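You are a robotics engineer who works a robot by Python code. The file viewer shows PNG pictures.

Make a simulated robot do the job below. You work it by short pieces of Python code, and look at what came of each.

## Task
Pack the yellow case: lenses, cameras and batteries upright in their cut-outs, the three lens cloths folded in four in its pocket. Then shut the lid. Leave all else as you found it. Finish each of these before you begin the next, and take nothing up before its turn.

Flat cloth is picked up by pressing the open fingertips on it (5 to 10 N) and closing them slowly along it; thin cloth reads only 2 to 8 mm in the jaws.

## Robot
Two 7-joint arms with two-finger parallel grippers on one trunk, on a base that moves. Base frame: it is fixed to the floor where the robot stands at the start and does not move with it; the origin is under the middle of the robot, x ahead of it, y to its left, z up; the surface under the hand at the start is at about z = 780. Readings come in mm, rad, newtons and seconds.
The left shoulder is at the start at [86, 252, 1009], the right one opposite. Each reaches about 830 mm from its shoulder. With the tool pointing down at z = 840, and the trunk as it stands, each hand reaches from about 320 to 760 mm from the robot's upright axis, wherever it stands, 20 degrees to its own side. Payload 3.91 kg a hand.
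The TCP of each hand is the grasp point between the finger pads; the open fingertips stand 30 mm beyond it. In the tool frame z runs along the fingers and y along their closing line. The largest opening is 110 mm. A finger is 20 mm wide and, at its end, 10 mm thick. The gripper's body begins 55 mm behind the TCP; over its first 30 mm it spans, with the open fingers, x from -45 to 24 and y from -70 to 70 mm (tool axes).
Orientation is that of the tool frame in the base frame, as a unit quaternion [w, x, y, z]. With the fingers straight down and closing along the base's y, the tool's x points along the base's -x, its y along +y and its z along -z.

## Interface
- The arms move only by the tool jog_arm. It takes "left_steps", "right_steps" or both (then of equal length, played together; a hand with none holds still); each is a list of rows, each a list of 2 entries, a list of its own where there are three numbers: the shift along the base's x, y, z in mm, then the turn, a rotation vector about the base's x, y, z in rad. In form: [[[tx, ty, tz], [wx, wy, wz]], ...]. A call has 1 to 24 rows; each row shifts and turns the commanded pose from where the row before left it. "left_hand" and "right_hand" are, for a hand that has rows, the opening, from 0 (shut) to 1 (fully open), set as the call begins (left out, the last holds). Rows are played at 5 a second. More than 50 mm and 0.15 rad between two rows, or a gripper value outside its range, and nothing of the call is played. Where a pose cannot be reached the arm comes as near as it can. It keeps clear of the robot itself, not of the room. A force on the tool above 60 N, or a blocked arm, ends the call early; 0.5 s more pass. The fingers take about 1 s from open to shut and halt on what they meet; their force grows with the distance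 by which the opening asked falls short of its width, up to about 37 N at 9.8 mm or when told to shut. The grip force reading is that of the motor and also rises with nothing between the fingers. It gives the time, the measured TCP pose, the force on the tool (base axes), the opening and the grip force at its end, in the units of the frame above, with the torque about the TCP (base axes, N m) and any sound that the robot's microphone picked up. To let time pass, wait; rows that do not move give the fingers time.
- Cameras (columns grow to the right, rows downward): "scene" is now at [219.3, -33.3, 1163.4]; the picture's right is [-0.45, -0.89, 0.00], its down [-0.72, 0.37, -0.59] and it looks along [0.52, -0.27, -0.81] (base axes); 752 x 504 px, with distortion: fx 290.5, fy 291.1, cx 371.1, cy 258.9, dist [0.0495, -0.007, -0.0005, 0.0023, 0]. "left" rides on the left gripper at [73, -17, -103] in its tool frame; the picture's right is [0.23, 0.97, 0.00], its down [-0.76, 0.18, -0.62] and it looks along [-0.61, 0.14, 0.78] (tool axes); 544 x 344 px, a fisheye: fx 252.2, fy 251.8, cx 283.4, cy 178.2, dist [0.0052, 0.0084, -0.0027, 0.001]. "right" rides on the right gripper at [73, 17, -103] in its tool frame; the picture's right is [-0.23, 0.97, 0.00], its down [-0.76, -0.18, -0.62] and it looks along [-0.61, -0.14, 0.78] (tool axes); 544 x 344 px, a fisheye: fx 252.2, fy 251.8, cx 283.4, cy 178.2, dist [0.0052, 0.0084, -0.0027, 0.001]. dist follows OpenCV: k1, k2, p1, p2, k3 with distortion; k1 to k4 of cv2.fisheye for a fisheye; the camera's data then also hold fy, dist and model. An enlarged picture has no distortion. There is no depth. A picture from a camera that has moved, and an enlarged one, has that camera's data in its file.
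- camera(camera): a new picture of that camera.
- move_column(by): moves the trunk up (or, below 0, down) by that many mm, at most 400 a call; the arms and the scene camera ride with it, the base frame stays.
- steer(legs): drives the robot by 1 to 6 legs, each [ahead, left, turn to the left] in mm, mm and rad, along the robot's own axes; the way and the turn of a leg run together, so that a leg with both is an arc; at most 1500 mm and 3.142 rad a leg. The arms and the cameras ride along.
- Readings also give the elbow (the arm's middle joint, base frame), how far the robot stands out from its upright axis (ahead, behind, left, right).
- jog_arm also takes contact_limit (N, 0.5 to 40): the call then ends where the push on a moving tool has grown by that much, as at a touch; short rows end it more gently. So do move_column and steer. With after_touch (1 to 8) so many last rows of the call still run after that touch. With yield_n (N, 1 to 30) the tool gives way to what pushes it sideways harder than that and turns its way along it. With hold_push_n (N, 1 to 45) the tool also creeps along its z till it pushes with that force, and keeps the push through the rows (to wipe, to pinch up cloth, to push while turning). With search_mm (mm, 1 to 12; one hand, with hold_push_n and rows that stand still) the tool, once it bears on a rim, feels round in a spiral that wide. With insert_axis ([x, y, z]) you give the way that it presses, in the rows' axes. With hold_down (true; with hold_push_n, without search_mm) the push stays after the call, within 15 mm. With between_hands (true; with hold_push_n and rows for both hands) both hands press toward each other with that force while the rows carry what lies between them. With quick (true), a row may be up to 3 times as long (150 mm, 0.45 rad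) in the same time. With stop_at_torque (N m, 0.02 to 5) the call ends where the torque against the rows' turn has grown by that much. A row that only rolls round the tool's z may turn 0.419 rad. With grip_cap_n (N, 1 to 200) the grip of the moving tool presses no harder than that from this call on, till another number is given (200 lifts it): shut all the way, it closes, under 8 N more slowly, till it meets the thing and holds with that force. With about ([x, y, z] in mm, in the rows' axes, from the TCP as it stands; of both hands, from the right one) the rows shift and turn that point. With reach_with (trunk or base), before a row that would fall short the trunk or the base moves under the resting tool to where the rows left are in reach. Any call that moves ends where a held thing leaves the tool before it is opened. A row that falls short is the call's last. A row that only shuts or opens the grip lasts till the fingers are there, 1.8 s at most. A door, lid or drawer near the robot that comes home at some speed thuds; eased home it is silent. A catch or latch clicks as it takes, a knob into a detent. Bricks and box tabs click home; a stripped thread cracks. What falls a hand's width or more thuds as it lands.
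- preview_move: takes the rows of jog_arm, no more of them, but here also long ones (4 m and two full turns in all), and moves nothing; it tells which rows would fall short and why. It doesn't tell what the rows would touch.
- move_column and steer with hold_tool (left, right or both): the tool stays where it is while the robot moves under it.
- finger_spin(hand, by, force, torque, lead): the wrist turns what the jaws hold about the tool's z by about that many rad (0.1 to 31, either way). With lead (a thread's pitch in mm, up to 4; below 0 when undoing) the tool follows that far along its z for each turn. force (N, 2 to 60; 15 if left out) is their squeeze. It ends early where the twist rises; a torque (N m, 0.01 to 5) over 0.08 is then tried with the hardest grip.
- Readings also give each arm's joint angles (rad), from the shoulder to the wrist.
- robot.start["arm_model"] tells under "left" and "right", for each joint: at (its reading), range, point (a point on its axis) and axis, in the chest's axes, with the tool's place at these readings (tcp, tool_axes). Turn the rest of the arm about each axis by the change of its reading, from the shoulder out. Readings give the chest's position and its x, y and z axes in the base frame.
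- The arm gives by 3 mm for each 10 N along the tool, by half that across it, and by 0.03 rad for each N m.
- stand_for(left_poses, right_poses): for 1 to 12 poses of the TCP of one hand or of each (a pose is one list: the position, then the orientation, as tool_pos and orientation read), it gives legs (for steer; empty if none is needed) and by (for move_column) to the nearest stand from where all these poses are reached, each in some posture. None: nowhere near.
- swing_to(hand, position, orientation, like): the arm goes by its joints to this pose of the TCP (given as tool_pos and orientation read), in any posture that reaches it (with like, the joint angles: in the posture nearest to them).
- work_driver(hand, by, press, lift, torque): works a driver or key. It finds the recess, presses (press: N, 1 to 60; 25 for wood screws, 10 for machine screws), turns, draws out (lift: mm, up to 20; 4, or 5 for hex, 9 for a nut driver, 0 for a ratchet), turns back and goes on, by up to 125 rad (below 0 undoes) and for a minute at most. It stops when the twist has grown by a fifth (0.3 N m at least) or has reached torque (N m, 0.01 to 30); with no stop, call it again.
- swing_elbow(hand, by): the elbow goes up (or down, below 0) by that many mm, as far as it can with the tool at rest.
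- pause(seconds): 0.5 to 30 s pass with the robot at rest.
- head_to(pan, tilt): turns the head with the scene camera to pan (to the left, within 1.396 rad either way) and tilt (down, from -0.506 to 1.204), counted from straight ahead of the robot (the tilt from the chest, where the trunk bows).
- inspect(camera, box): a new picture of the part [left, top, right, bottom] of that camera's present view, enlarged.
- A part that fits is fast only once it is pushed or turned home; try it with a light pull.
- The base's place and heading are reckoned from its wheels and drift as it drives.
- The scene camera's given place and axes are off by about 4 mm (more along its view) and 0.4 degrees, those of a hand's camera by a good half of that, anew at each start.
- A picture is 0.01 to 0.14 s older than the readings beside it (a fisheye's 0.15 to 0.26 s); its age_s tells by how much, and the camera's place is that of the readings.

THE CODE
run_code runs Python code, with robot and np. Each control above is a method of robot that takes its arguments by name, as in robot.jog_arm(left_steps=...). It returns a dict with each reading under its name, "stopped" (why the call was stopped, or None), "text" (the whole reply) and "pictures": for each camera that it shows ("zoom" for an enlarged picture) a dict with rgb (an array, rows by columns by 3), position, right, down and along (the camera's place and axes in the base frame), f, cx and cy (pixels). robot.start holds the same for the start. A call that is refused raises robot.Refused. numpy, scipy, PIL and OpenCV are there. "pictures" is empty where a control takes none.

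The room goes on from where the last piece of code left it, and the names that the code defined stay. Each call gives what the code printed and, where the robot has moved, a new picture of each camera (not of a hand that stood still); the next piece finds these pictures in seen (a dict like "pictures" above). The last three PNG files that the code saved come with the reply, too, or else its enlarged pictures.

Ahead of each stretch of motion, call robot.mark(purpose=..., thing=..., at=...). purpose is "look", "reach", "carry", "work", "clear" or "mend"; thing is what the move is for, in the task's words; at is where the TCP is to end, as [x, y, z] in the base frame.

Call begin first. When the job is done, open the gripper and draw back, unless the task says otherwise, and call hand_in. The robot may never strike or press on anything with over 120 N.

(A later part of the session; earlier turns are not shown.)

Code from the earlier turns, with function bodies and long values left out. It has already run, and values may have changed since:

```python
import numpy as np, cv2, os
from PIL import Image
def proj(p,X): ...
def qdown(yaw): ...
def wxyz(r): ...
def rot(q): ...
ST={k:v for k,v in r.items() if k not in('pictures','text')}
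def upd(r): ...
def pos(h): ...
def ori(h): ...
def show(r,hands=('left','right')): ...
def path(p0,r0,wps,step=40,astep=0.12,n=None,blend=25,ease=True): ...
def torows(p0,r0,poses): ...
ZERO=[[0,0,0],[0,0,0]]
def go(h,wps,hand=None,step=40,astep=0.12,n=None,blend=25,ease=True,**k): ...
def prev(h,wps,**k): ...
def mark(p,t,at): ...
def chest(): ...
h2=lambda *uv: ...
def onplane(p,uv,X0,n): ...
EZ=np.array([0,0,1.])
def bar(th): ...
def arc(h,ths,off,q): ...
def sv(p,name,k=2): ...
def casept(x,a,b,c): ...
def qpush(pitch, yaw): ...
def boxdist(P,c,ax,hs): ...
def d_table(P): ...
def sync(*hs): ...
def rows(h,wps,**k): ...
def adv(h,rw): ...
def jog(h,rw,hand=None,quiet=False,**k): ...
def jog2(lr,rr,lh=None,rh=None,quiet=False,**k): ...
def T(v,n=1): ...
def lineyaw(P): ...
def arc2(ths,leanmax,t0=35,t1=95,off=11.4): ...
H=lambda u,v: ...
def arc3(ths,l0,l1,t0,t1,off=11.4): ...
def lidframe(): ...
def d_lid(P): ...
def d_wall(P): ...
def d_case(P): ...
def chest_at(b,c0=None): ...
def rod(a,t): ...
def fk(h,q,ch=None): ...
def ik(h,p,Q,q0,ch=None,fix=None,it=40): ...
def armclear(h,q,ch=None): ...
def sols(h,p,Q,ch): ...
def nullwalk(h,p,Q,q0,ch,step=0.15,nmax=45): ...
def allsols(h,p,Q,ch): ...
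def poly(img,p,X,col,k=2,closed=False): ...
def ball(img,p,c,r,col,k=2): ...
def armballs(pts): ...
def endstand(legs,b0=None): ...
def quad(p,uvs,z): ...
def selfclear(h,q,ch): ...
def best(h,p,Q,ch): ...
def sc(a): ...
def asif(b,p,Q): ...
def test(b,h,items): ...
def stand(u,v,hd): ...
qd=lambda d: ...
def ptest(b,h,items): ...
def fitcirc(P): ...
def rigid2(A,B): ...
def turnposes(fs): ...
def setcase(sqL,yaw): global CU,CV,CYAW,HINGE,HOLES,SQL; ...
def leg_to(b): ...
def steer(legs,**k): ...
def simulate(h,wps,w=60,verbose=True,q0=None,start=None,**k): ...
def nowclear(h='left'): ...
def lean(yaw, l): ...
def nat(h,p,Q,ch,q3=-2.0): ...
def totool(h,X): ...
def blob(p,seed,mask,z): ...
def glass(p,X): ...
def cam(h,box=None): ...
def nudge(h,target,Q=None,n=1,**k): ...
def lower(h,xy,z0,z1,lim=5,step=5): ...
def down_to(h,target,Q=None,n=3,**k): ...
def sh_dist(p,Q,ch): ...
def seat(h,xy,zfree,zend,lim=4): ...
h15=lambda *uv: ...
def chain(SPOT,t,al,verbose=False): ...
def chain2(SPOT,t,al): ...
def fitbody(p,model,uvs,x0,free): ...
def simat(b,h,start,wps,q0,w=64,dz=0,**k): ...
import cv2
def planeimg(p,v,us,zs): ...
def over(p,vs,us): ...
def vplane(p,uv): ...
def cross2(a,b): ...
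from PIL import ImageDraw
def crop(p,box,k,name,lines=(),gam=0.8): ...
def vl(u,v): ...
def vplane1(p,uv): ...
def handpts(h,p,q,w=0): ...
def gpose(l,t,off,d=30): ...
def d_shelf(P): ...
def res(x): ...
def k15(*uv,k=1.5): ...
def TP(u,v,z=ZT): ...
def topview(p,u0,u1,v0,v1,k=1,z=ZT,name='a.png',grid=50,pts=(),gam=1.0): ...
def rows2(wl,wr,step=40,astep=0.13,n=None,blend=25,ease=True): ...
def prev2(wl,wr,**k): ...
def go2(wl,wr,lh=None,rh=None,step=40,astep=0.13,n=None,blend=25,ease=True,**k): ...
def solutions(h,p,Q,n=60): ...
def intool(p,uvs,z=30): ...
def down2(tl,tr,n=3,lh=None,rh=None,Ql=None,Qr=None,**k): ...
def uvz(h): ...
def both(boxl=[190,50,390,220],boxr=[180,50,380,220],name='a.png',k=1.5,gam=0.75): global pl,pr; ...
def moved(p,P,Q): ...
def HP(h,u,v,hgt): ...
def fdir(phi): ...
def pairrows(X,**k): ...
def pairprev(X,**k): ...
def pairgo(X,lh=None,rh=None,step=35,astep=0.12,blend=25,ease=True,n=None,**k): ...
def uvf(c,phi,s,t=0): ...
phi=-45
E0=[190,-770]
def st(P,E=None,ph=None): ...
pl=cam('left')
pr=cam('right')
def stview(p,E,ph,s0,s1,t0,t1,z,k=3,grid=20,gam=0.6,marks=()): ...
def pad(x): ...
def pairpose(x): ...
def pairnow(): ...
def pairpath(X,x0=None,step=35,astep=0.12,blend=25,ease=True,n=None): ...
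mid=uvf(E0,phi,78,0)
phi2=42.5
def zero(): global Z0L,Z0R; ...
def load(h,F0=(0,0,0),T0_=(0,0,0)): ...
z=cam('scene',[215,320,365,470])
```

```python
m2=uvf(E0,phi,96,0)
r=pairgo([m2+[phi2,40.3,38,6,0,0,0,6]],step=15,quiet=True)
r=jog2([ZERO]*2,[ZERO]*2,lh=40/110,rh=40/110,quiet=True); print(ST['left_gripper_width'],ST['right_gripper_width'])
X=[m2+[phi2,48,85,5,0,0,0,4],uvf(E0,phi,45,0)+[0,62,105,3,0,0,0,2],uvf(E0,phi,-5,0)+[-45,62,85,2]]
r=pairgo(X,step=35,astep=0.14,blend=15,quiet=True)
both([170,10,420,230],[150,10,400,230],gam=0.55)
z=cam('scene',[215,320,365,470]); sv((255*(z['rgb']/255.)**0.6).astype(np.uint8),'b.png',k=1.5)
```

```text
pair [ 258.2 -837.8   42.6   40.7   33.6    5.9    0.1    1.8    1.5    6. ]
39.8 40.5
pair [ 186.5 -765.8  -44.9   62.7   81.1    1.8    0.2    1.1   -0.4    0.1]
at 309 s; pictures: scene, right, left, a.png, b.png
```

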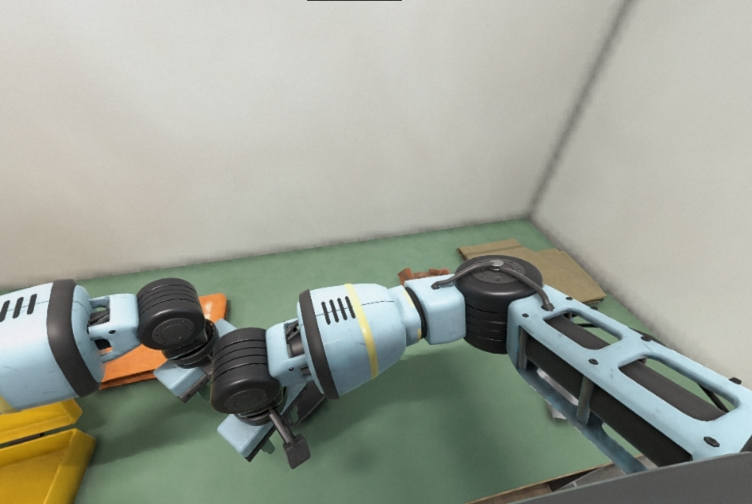

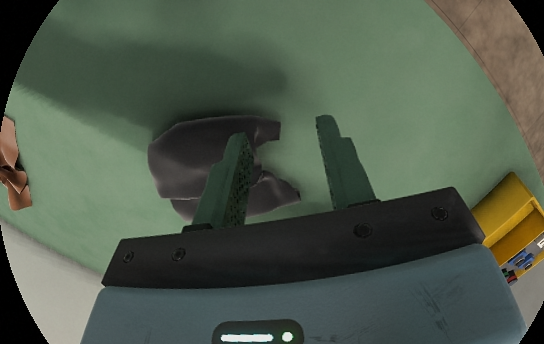

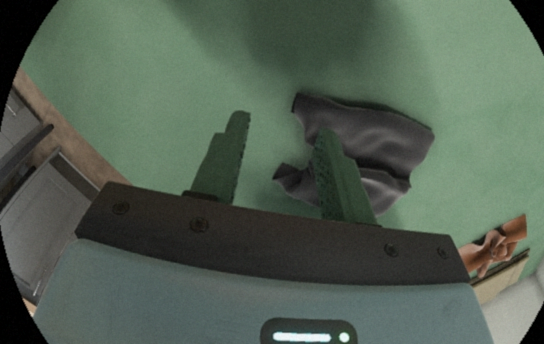

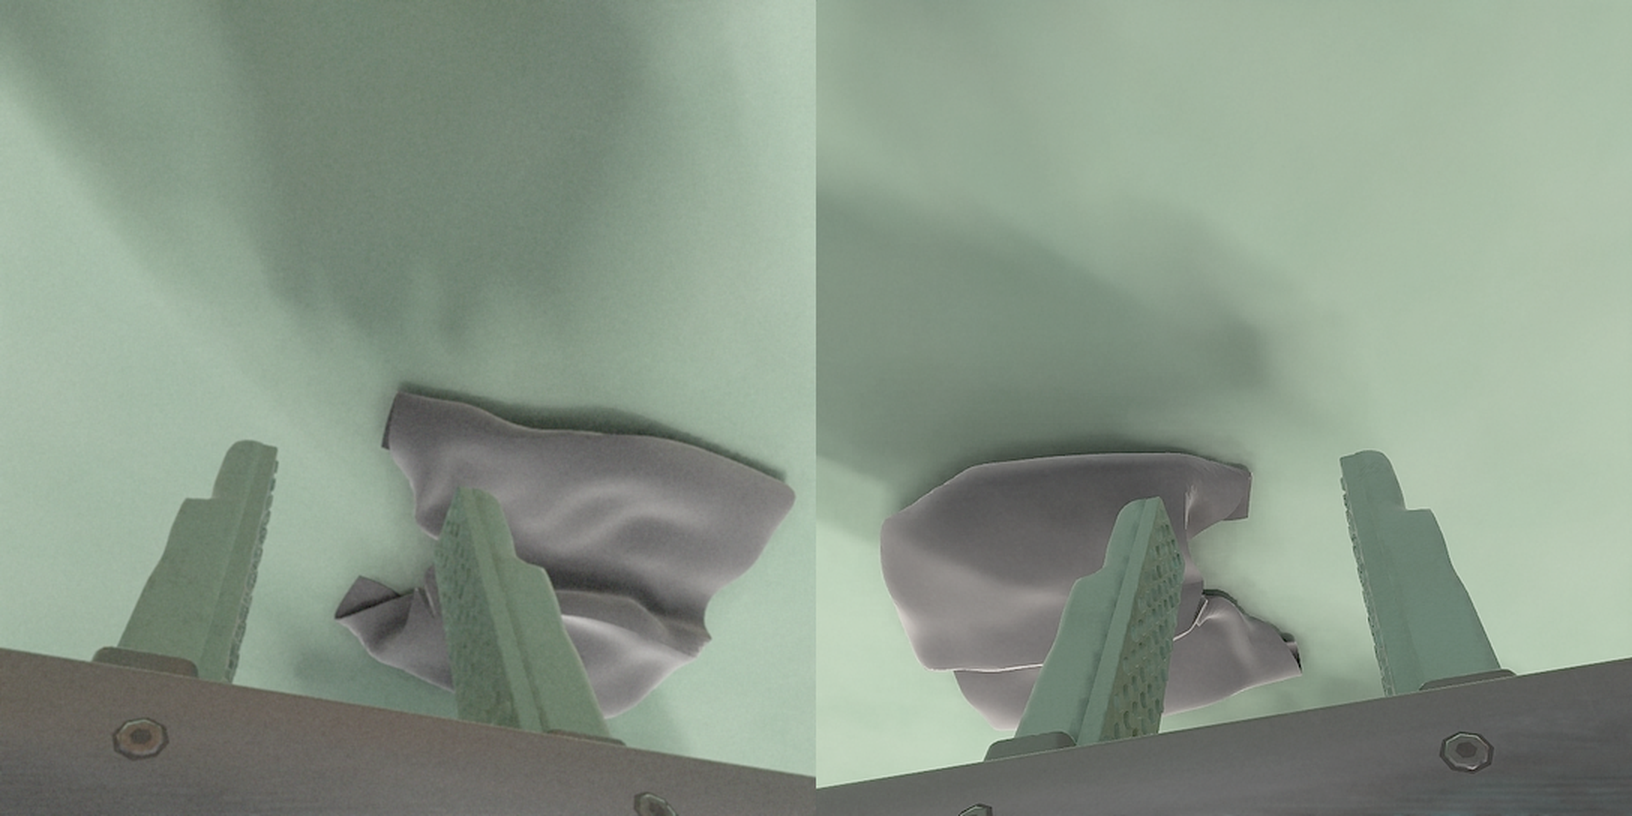

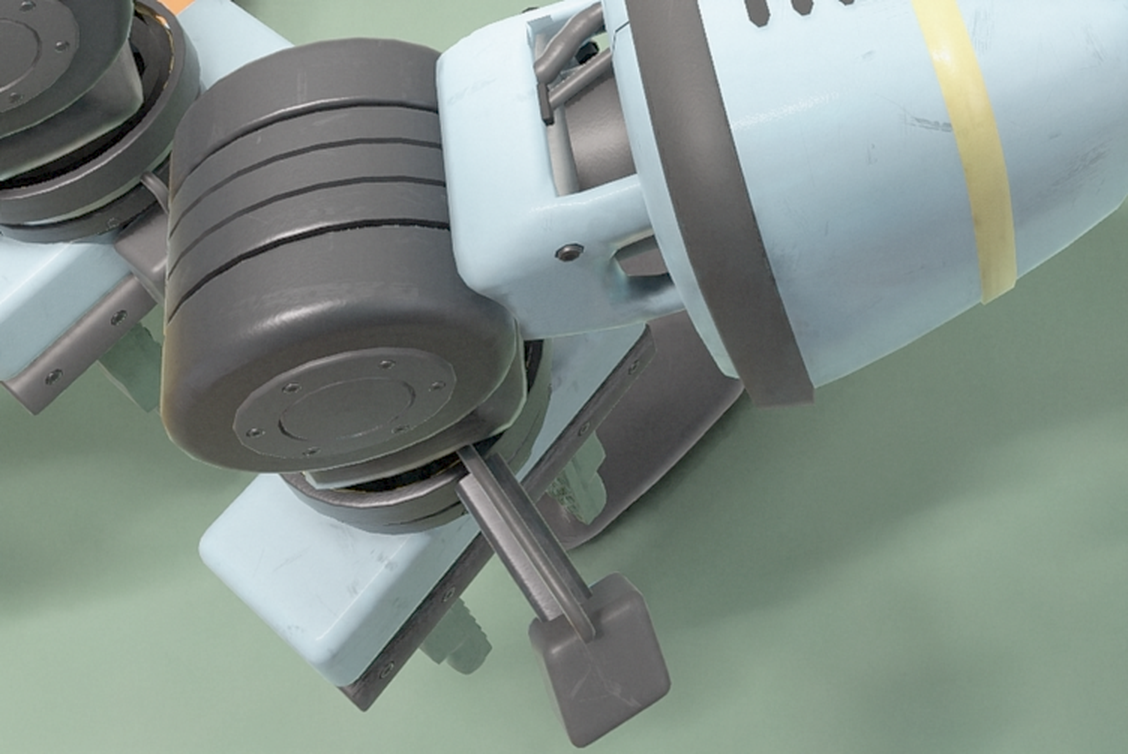

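```python
a1=cam('left',[275,80,335,140]); a2=cam('right',[255,160,315,220]); b1=cam('right',[240,100,300,160]); b2=cam('left',[262,148,322,208])
g=lambda p:(255*(p['rgb']/255.)**0.5).astype(np.uint8)
sv(np.vstack([np.hstack([g(a1),g(a2)]),np.hstack([g(b1),g(b2)])]),'a.png',k=1)
Image.fromarray(np.hstack([stview(pl,E0,phi,-40,100,-80,90,788,k=4,gam=0.5),stview(pr,E0,phi,-40,100,-80,90,780,k=4,gam=0.5)])).save('b.png')
```

```text
at 309 s; pictures: a.png, b.png
```

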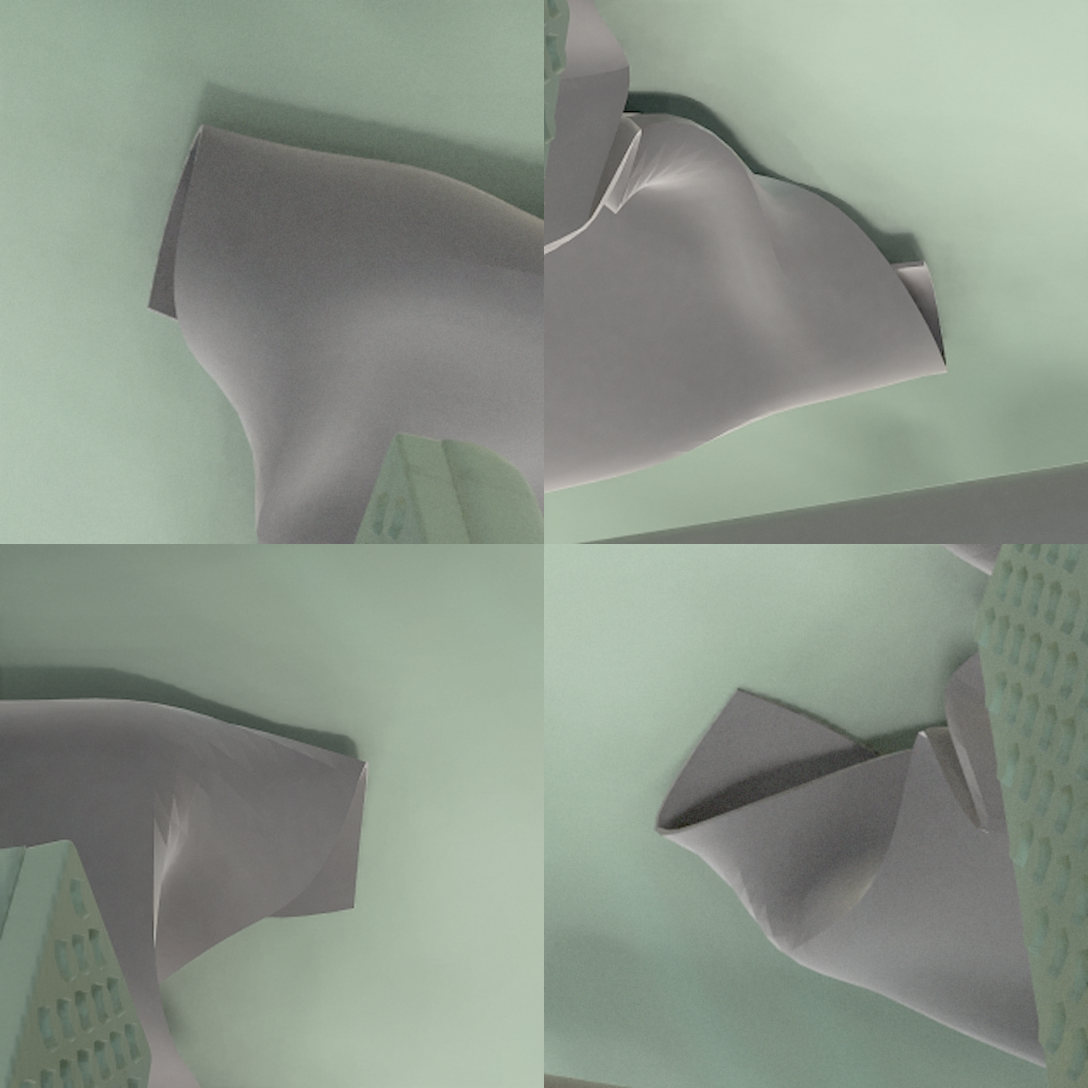

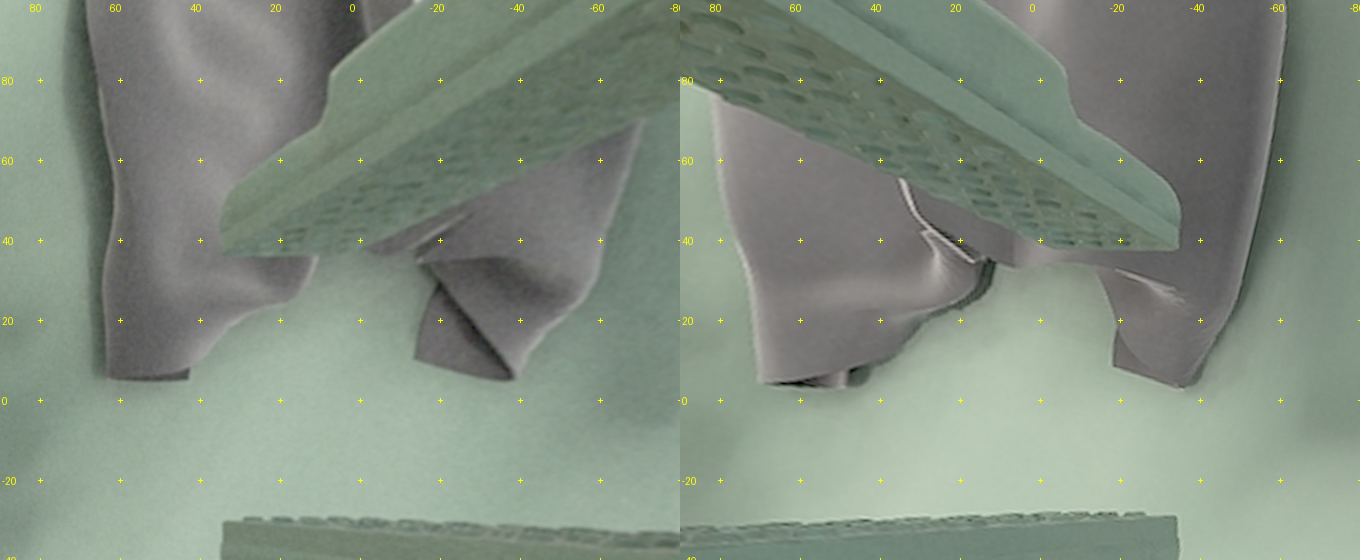

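```python
c=uvf(E0,phi,14,10.5)
X=[c+[phi,44,45,6,-2],c+[phi,41.5,9,6,-2]]
pairprev(X+[c+[phi,41.5,0,6,-2]])
r=pairgo(X,lh=28/110,rh=28/110,step=25,blend=8,quiet=True)
ZL=((-0.3,0.8,0.5),(-0.11,-0.02,0.01)); ZR=((0,0,0),(0,-0.01,0.01))
r=jog2([ZERO]*5,[ZERO]*5,hold_push_n=8,quiet=True); load('left',*ZL); load('right',*ZR); print(pairnow().round(1))
both([215,60,365,190],[205,60,355,190],gam=0.55)
```

```text
4 rows: every row is in reach
pair [ 208.  -772.5  -44.8   42.2    5.     6.1   -1.7    1.4   -0.9    0.1]
left push 7.9 centre of load in tool x,y 14.3 21.1 uvz [ 238.2 -740.7  811.2] w 27.5 g 0.0
right push 6.9 centre of load in tool x,y 7.5 -11.8 uvz [ 176.  -804.2  806.2] w 28.8 g 0.7
[ 207.9 -773.1  -44.8   41.2    0.6    6.1   -2.    -3.5   -0.5    0.2]
at 312 s; pictures: scene, right, left, a.png
```

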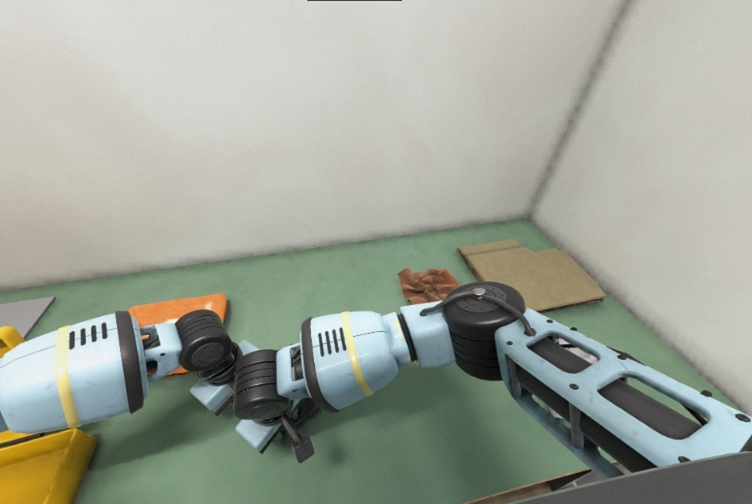

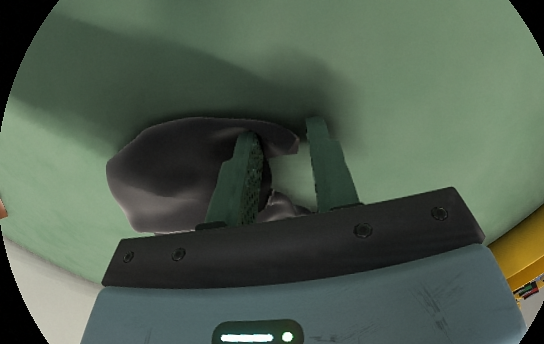

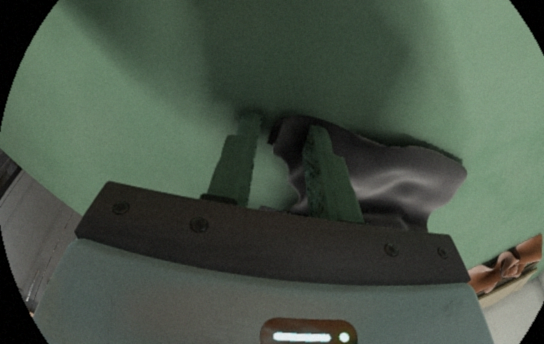

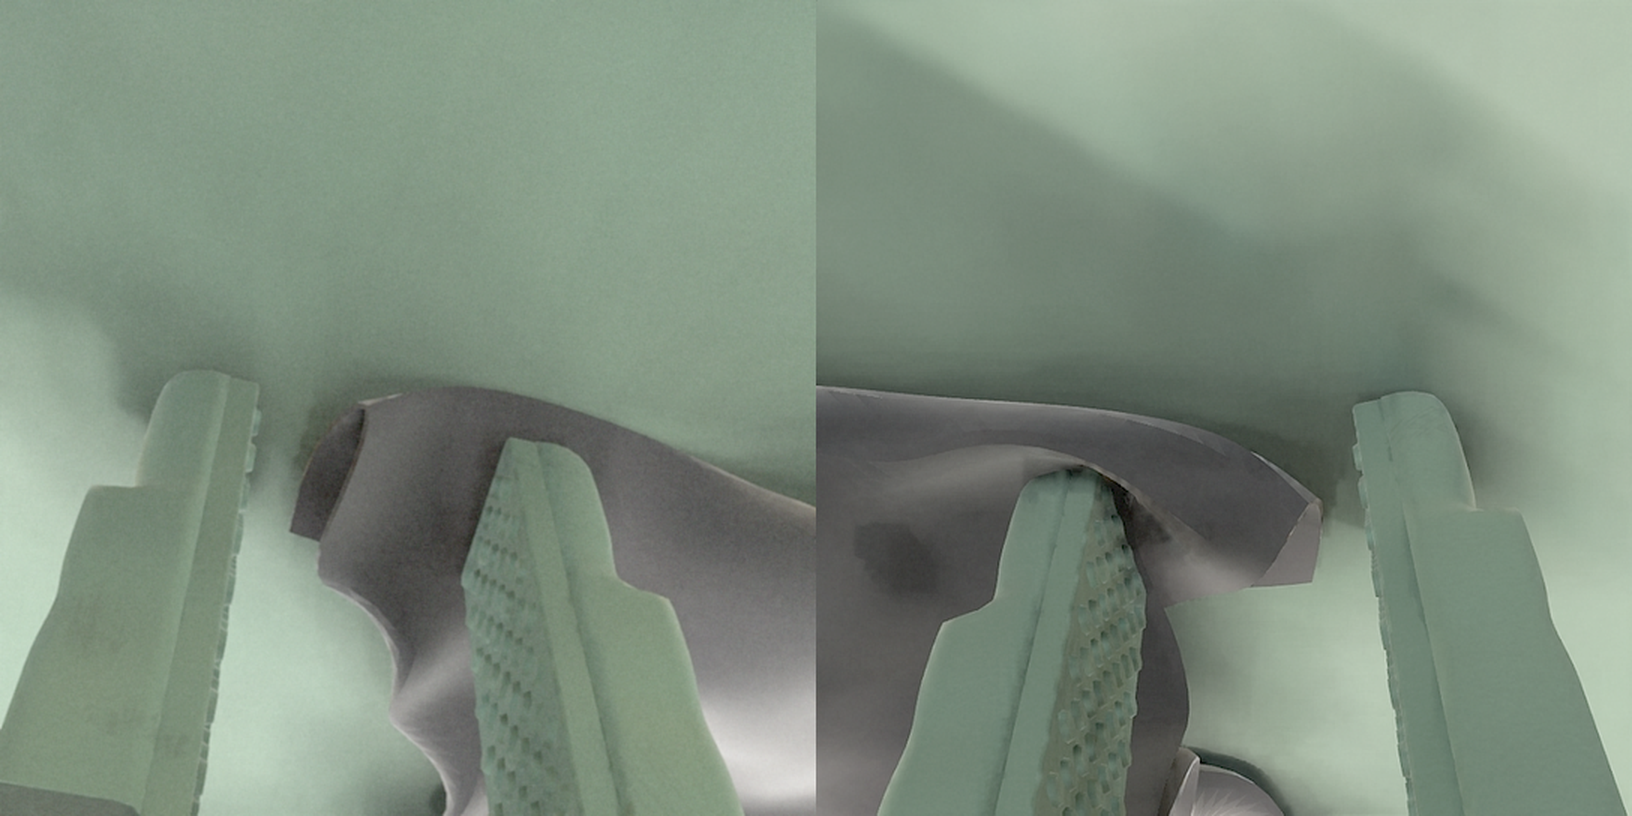

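```python
r=jog2([ZERO]*5,[ZERO]*5,lh=0,rh=0,hold_push_n=7,grip_cap_n=7.5,quiet=True); load('left',*ZL); load('right',*ZR); print(pairnow().round(1))
both([215,60,365,190],[205,60,355,190],gam=0.55)
```

```text
left push 7.2 centre of load in tool x,y 4.6 3.2 uvz [ 238.7 -740.6  811.5] w 2.0 g 8.0
right push 6.9 centre of load in tool x,y 1.5 1.9 uvz [ 176.6 -804.5  807.5] w 2.5 g 14.8
[ 208.5 -773.2  -45.1   41.3    1.4    6.1   -2.1   -4.5   -1.4    0.3]
at 314 s; pictures: scene, right, left, a.png
```

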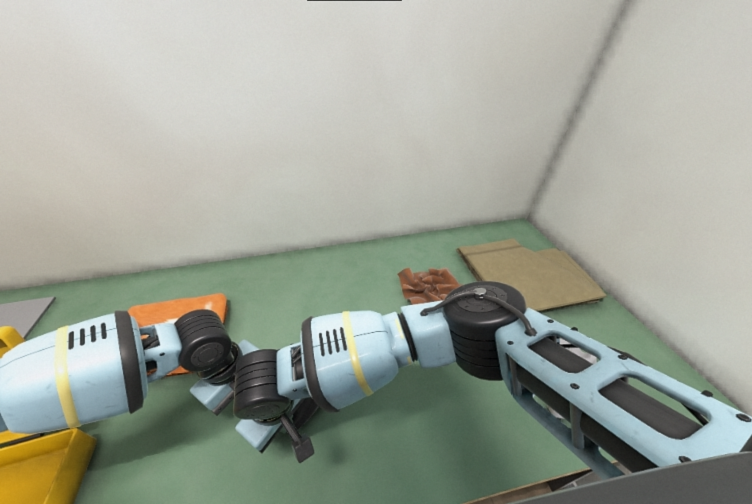

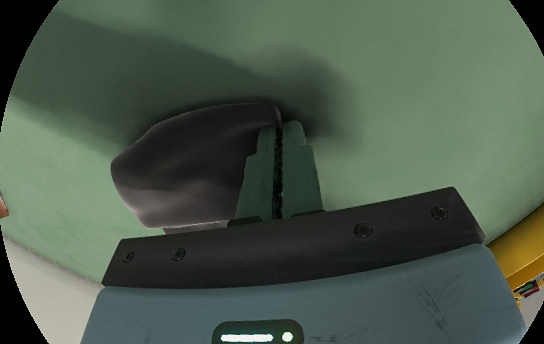

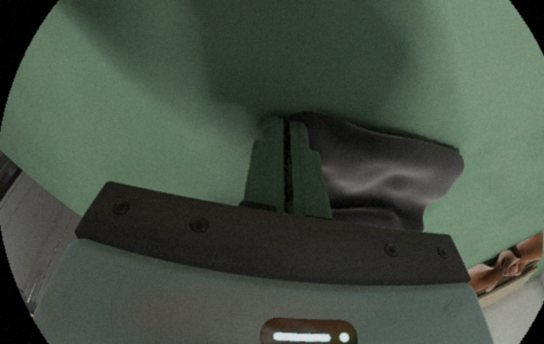

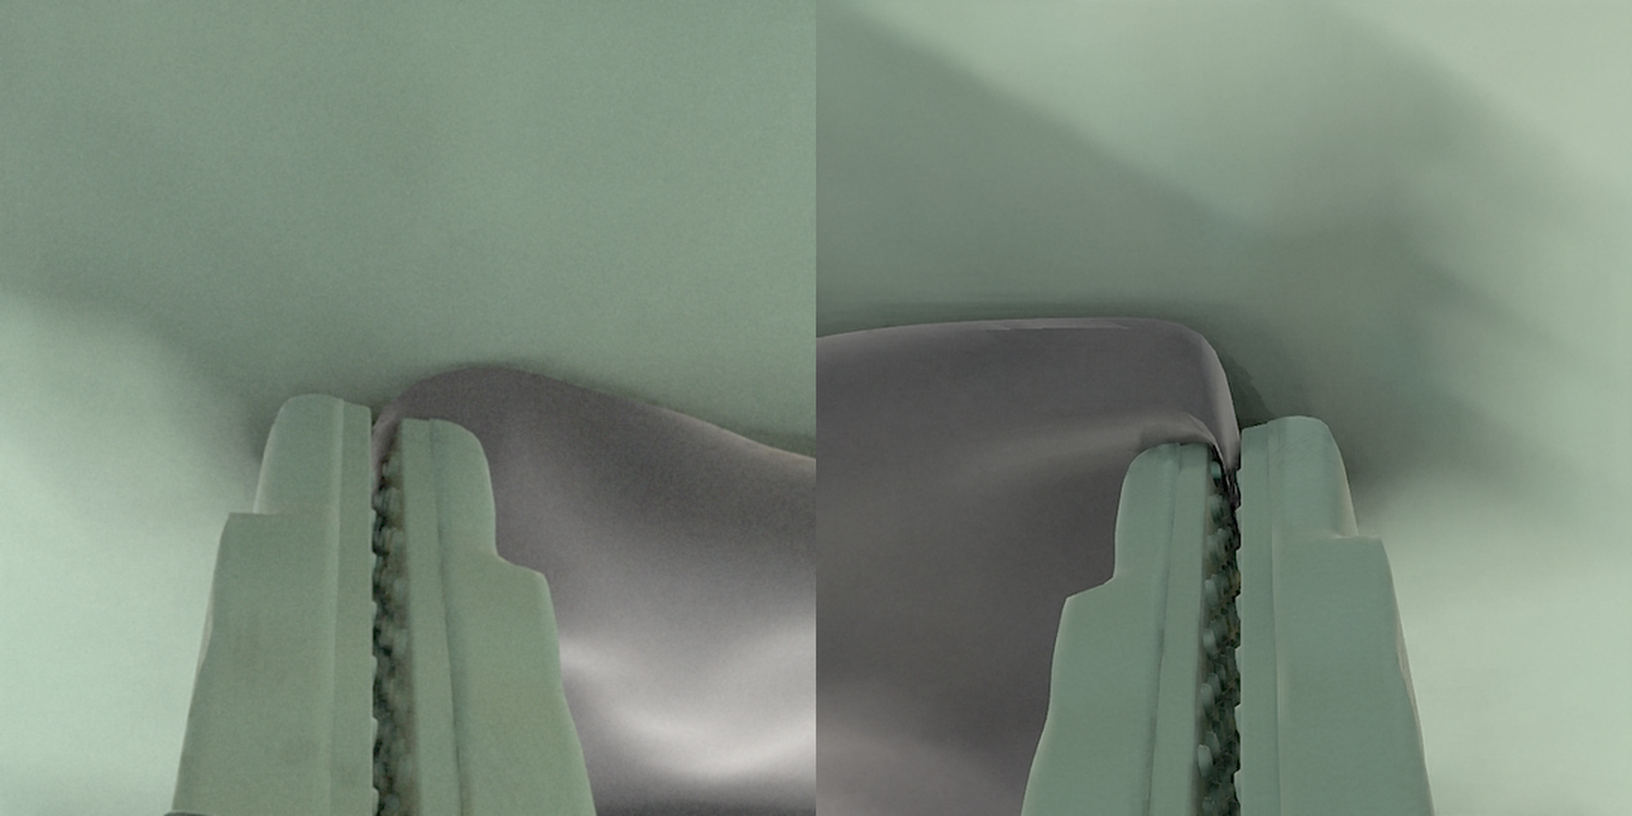

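```python
r=jog2([ZERO],[ZERO],lh=0,rh=0,grip_cap_n=25,quiet=True)
X=[uvf(E0,phi,14,8)+[phi,44,30,5],uvf(E0,phi,5,4)+[phi,78,150,1],uvf(E0,phi,-15,0)+[phi,88,262]]
r=pairgo(X,step=30,blend=15)
both([200,10,380,170],[190,10,370,170],gam=0.55)
```

```text
t 317.6 stopped: None
left [ 388.7 -599.8 1072. ] z [-0.015 -0.011 -1.   ] yaw -145.6 F [-10.8, -6.9, -0.7] T [-0.39, 0.36, -0.01] w 1.8 g 22.8 q [2.002, 0.826, -1.566, 1.958, 1.7, -1.621, -1.22] elb [286.9, -308.1, 1241.1]
right [ 250.9 -696.1 1064.6] z [ 0.008  0.015 -1.   ] yaw 34.8 F [10.8, 7.5, 0.2] T [0.31, -0.38, 0.02] w 2.2 g 22.6 q [1.878, -0.016, -1.438, 1.819, 1.592, -1.684, 1.044] elb [244.2, -1004.8, 1214.0]
  > left joints allow a turn about the tool's z of: [1.745, -4.189]
  > right joints allow a turn about the tool's z of: [1.92, -4.014]
pair [ 178.  -759.5  -45.3   83.5  260.1    1.     0.2   -1.1   -1.2   -0.1]
at 318 s; pictures: scene, right, left, a.png
```

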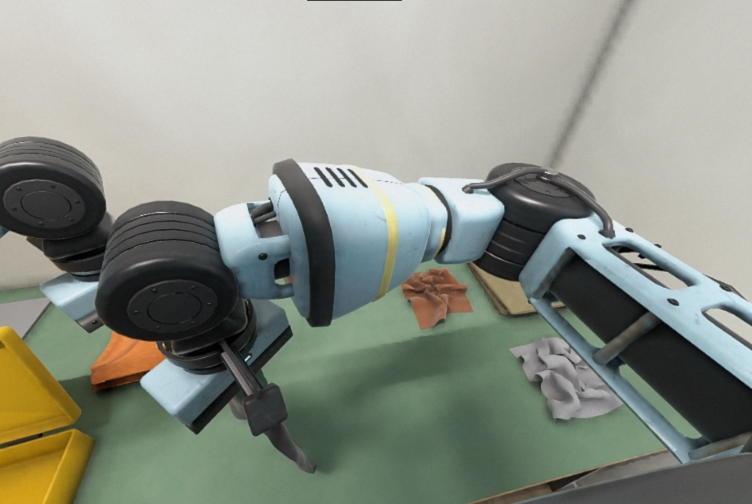

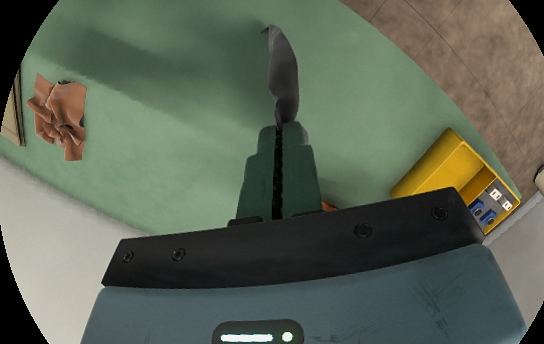

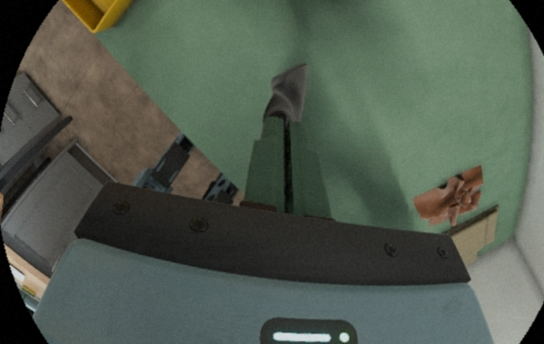

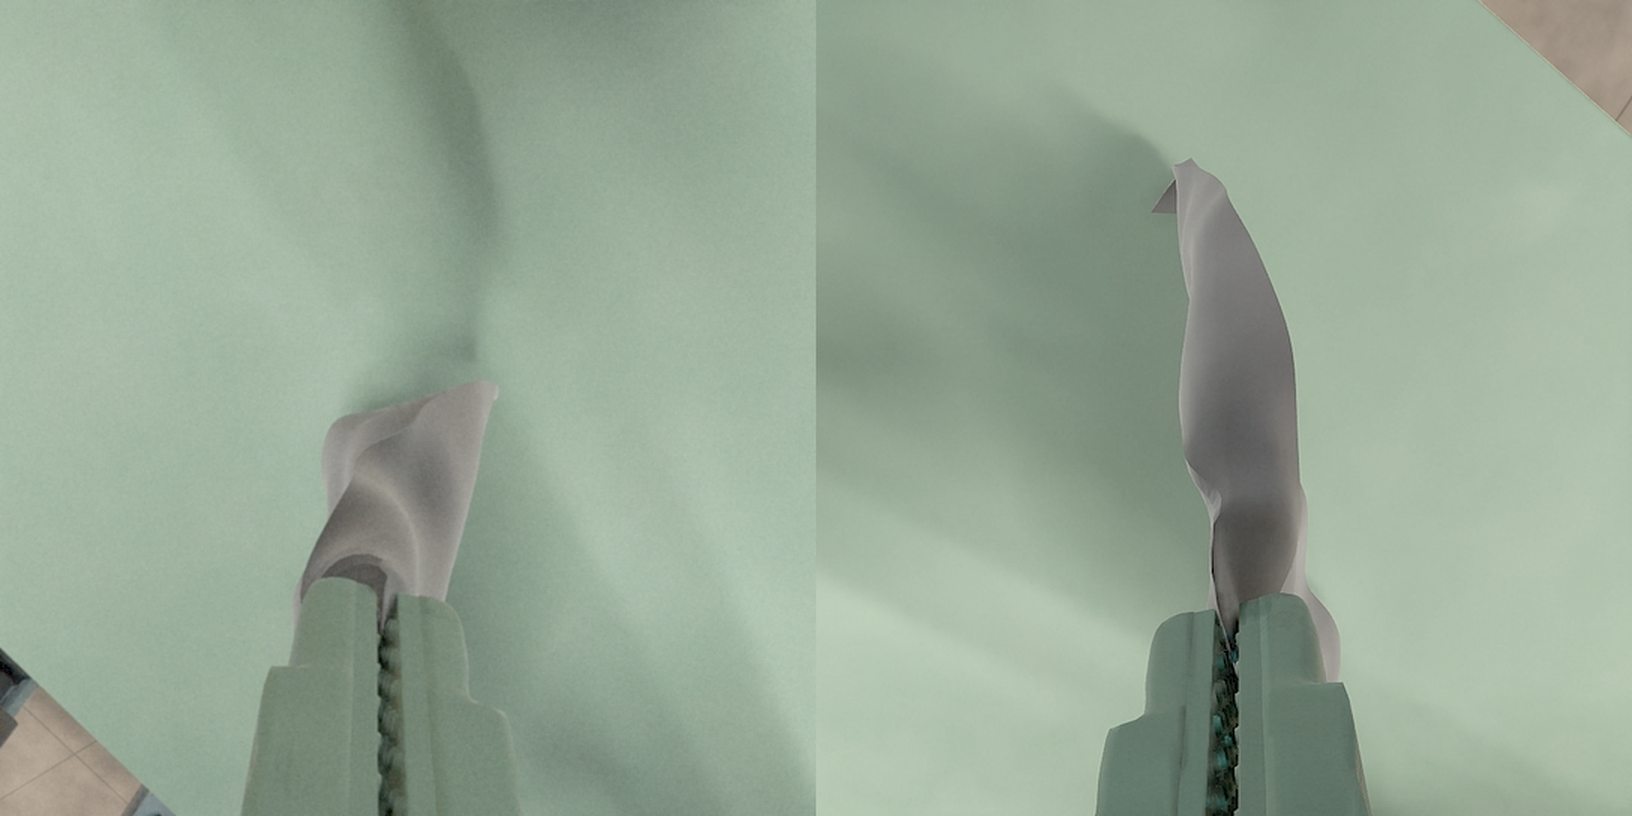

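```python
x=pairnow(); sync()
r=pairgo([list(x[:2])+[phi,81.5,263]],n=1)
z=cam('scene',[200,370,350,500]); sv((255*(z['rgb']/255.)**0.6).astype(np.uint8),'b.png',k=1.5)
both([240,40,340,140],[235,15,335,135],gam=0.5)
```

```text
t 320.2 stopped: None
left [ 387.1 -600.9 1075.5] z [ 0.005  0.004 -1.   ] yaw -145.2 F [-8.7, -5.3, 0.1] T [-0.34, 0.27, -0.01] w 1.8 g 22.5 q [2.012, 0.819, -1.566, 1.972, 1.686, -1.63, -1.194] elb [288.1, -310.1, 1243.9]
right [ 251.7 -695.1 1067. ] z [-0.001 -0.003 -1.   ] yaw 34.7 F [8.5, 6.3, 0.6] T [0.2, -0.31, 0.02] w 2.2 g 22.7 q [1.885, -0.031, -1.44, 1.796, 1.606, -1.7, 1.04] elb [244.1, -1000.0, 1216.9]
  > left joints allow a turn about the tool's z of: [1.745, -4.189]
  > right joints allow a turn about the tool's z of: [1.92, -4.014]
pair [ 177.7 -759.6  -44.9   82.6  263.    -0.3   -0.     0.    -0.1    0.1]
at 320 s; pictures: scene, left, b.png, a.png
```

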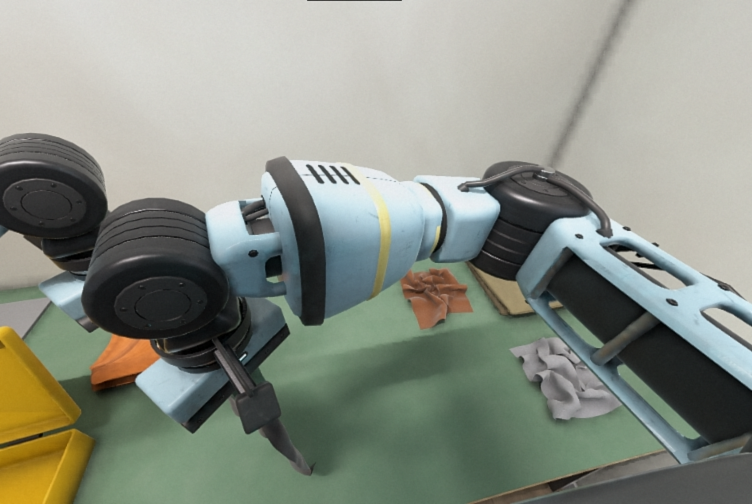

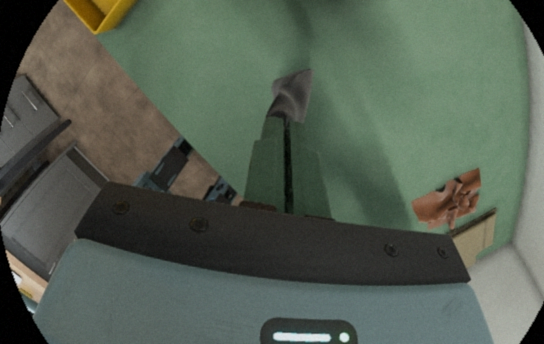

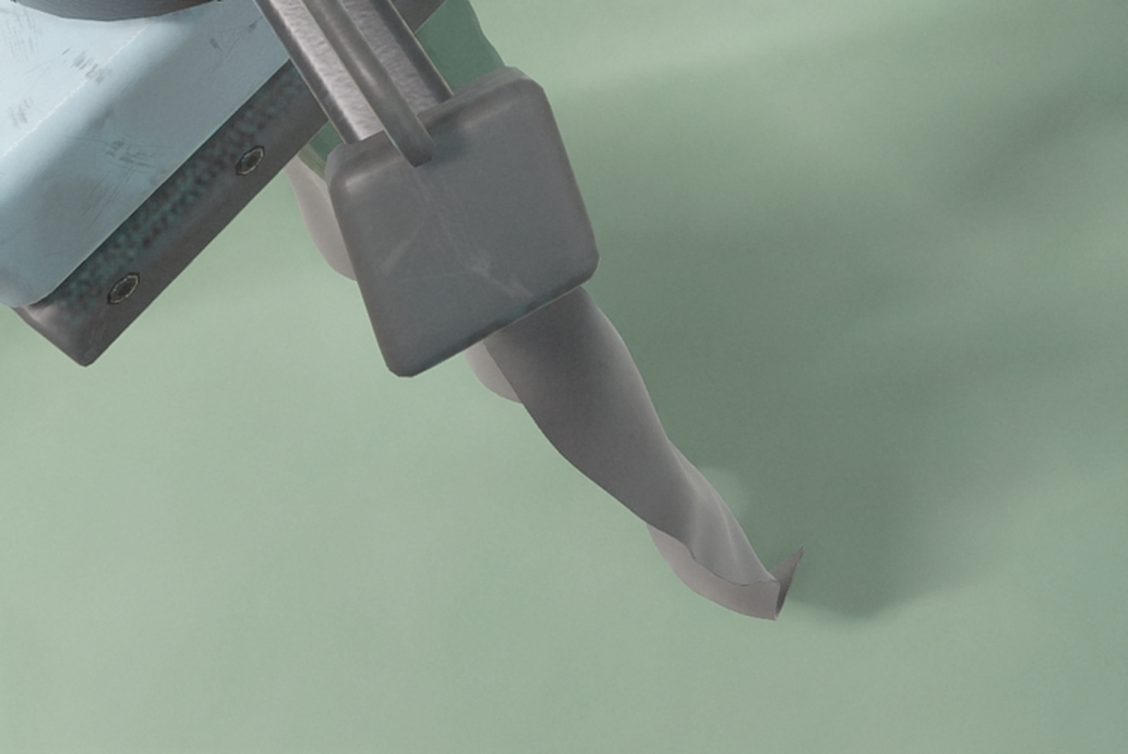

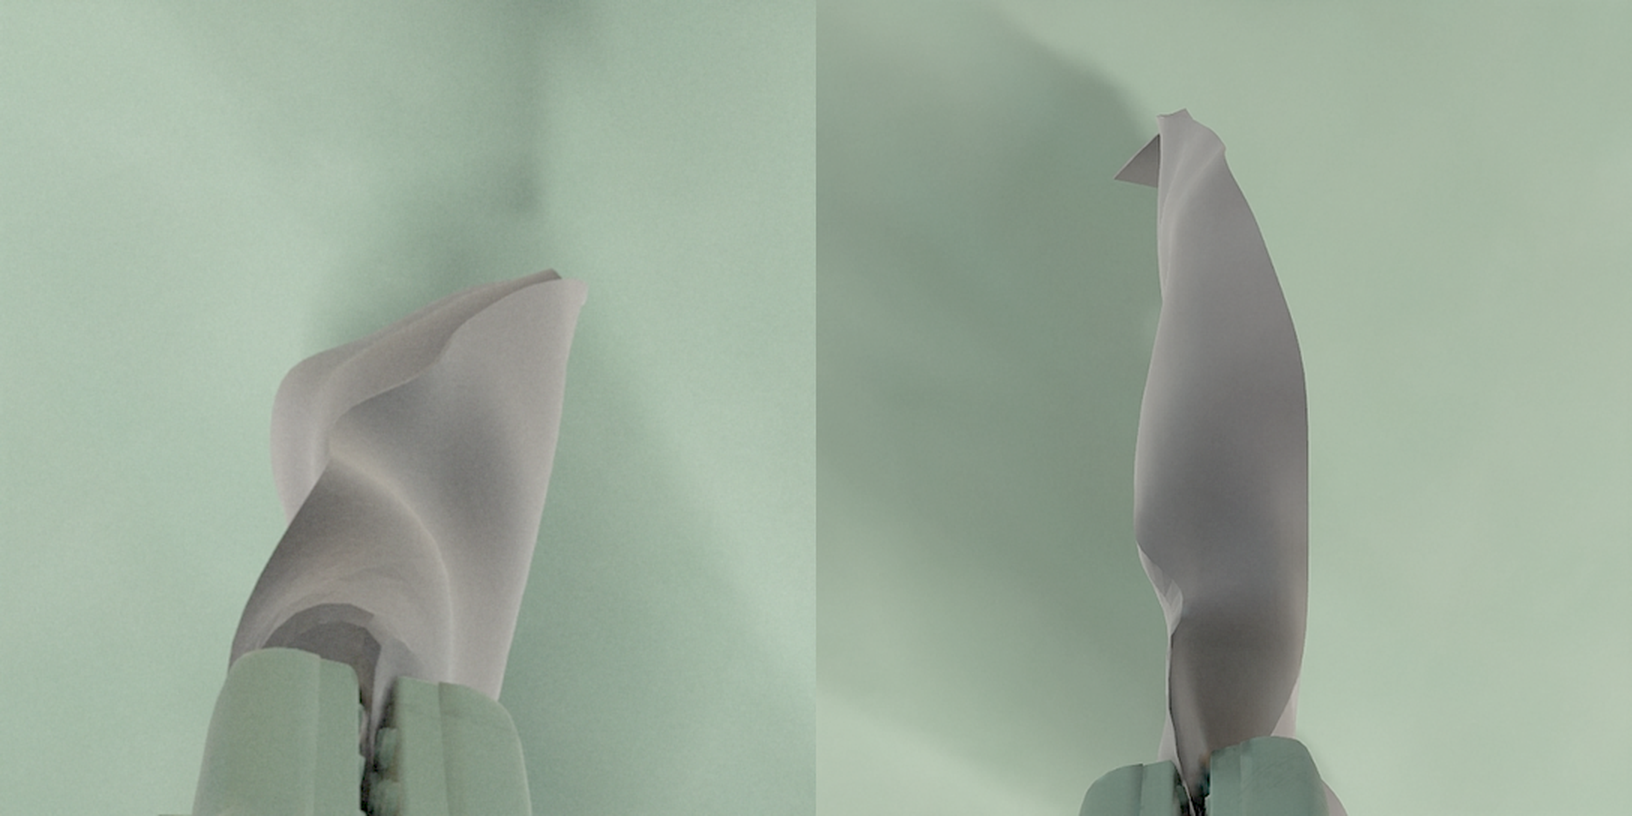

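```python
x=pairnow()
X=[list(x[:2])+[phi,75,266],[300,-900,0,75,285]]
r=pairgo(X,step=30,blend=10)
z=cam('scene',[260,230,440,380]); sv((255*(z['rgb']/255.)**0.55).astype(np.uint8),'b.png',k=2)
```

```text
t 323.4 stopped: None
left [ 431.8 -732.2 1097.6] z [-0.     0.016 -1.   ] yaw -99.7 F [0.1, 0.8, 1.0] T [-0.13, 0.01, -0.02] w 1.8 g 22.5 q [2.054, 0.389, -1.593, 1.532, 1.728, -1.637, -0.408] elb [331.1, -445.0, 1268.2]
right [ 397.8 -882.5 1087. ] z [-0.004 -0.017 -1.   ] yaw 79.6 F [0.1, 0.1, 0.0] T [0.0, 0.0, -0.01] w 2.2 g 22.6 q [1.895, 0.34, -1.4, 1.538, 1.576, -1.765, -0.377] elb [213.0, -1120.0, 1223.0]
  > left joints allow a turn about the tool's z of: [2.443, -3.491]
  > right joints allow a turn about the tool's z of: [3.316, -2.618]
pair [ 300.  -899.4    0.6   77.4  284.1   -0.9    0.1    2.1    8.3   -0.1]
at 324 s; pictures: scene, right, left, b.png
```

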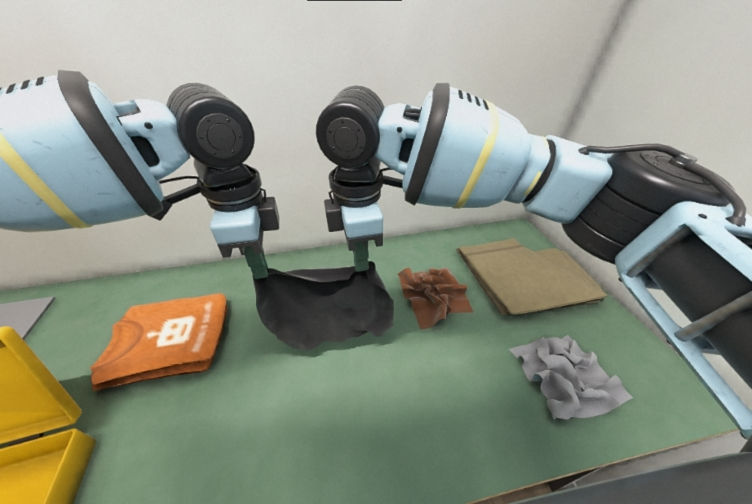

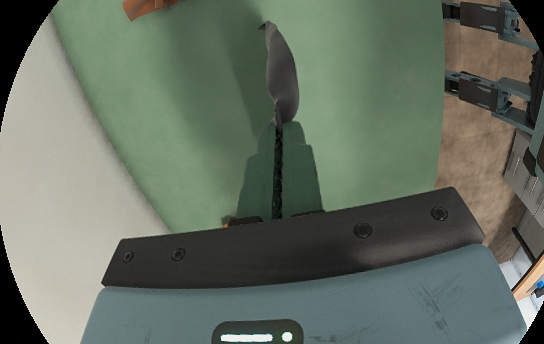

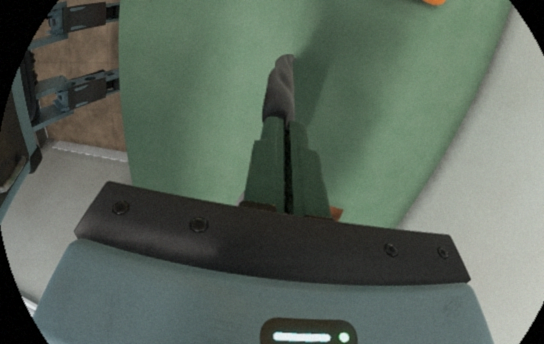

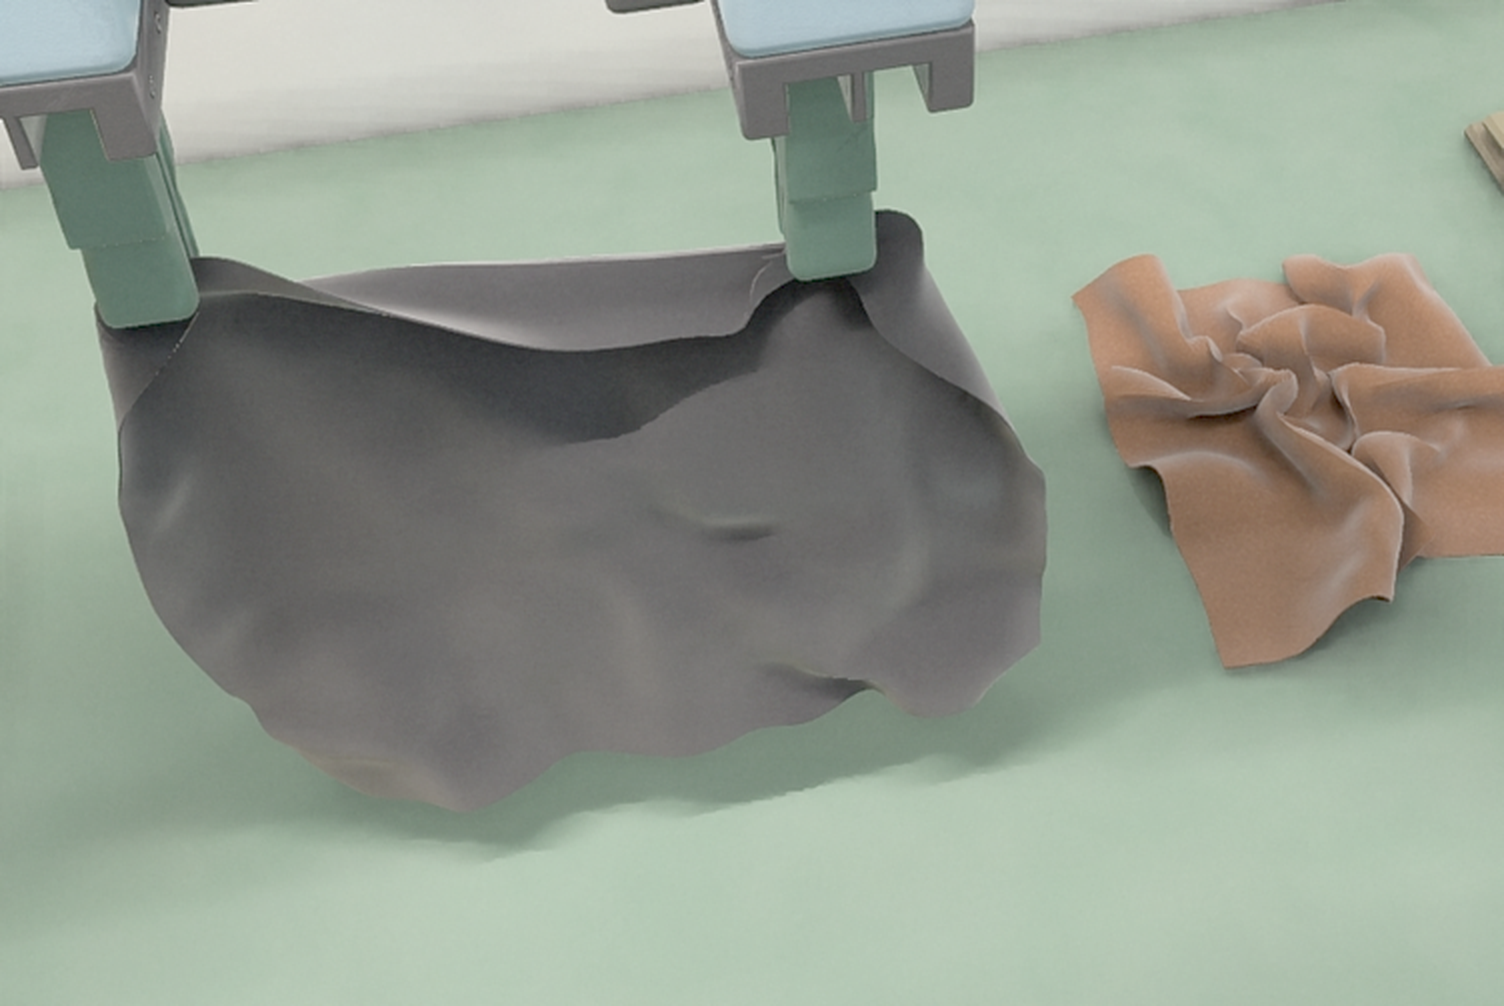

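```python
def faceview(p,c,ph,t0=-170,t1=170,h0=0,h1=320,k=3,gam=0.5,grid=20):
    hs=np.arange(h1,h0,-1/k); ts=np.arange(t1,t0,-1/k); TT,HH=np.meshgrid(ts,hs)
    P=TP(c[0],c[1],780)+HH.reshape(-1,1)*EZ+TT.reshape(-1,1)*fdir(ph+90)
    uv=proj(p,P).reshape(len(hs),len(ts),2).astype(np.float32)
    a=cv2.remap(p['rgb'],uv[...,0],uv[...,1],cv2.INTER_CUBIC); a=(255*(a/255.)**gam).astype(np.uint8)
    im=Image.fromarray(a); d=ImageDraw.Draw(im)
    for s in range(h0,h1,grid):
        d.text((2,(h1-s)*k-5),str(s),fill='yellow')
        for t in range(int(np.ceil(t0/grid))*grid,t1,grid):
            x,y=(t1-t)*k,(h1-s)*k; d.line([x-2,y,x+2,y],fill='yellow'); d.line([x,y-2,x,y+2],fill='yellow')
    for t in range(int(np.ceil(t0/grid))*grid,t1,grid): d.text(((t1-t)*k-10,2),str(t),fill='yellow')
    return im
faceview(z,[295,-897],0).save('b.png')
both([240,40,340,140],[235,10,335,135],gam=0.5)
```

```text
at 325 s; pictures: b.png, a.png
```

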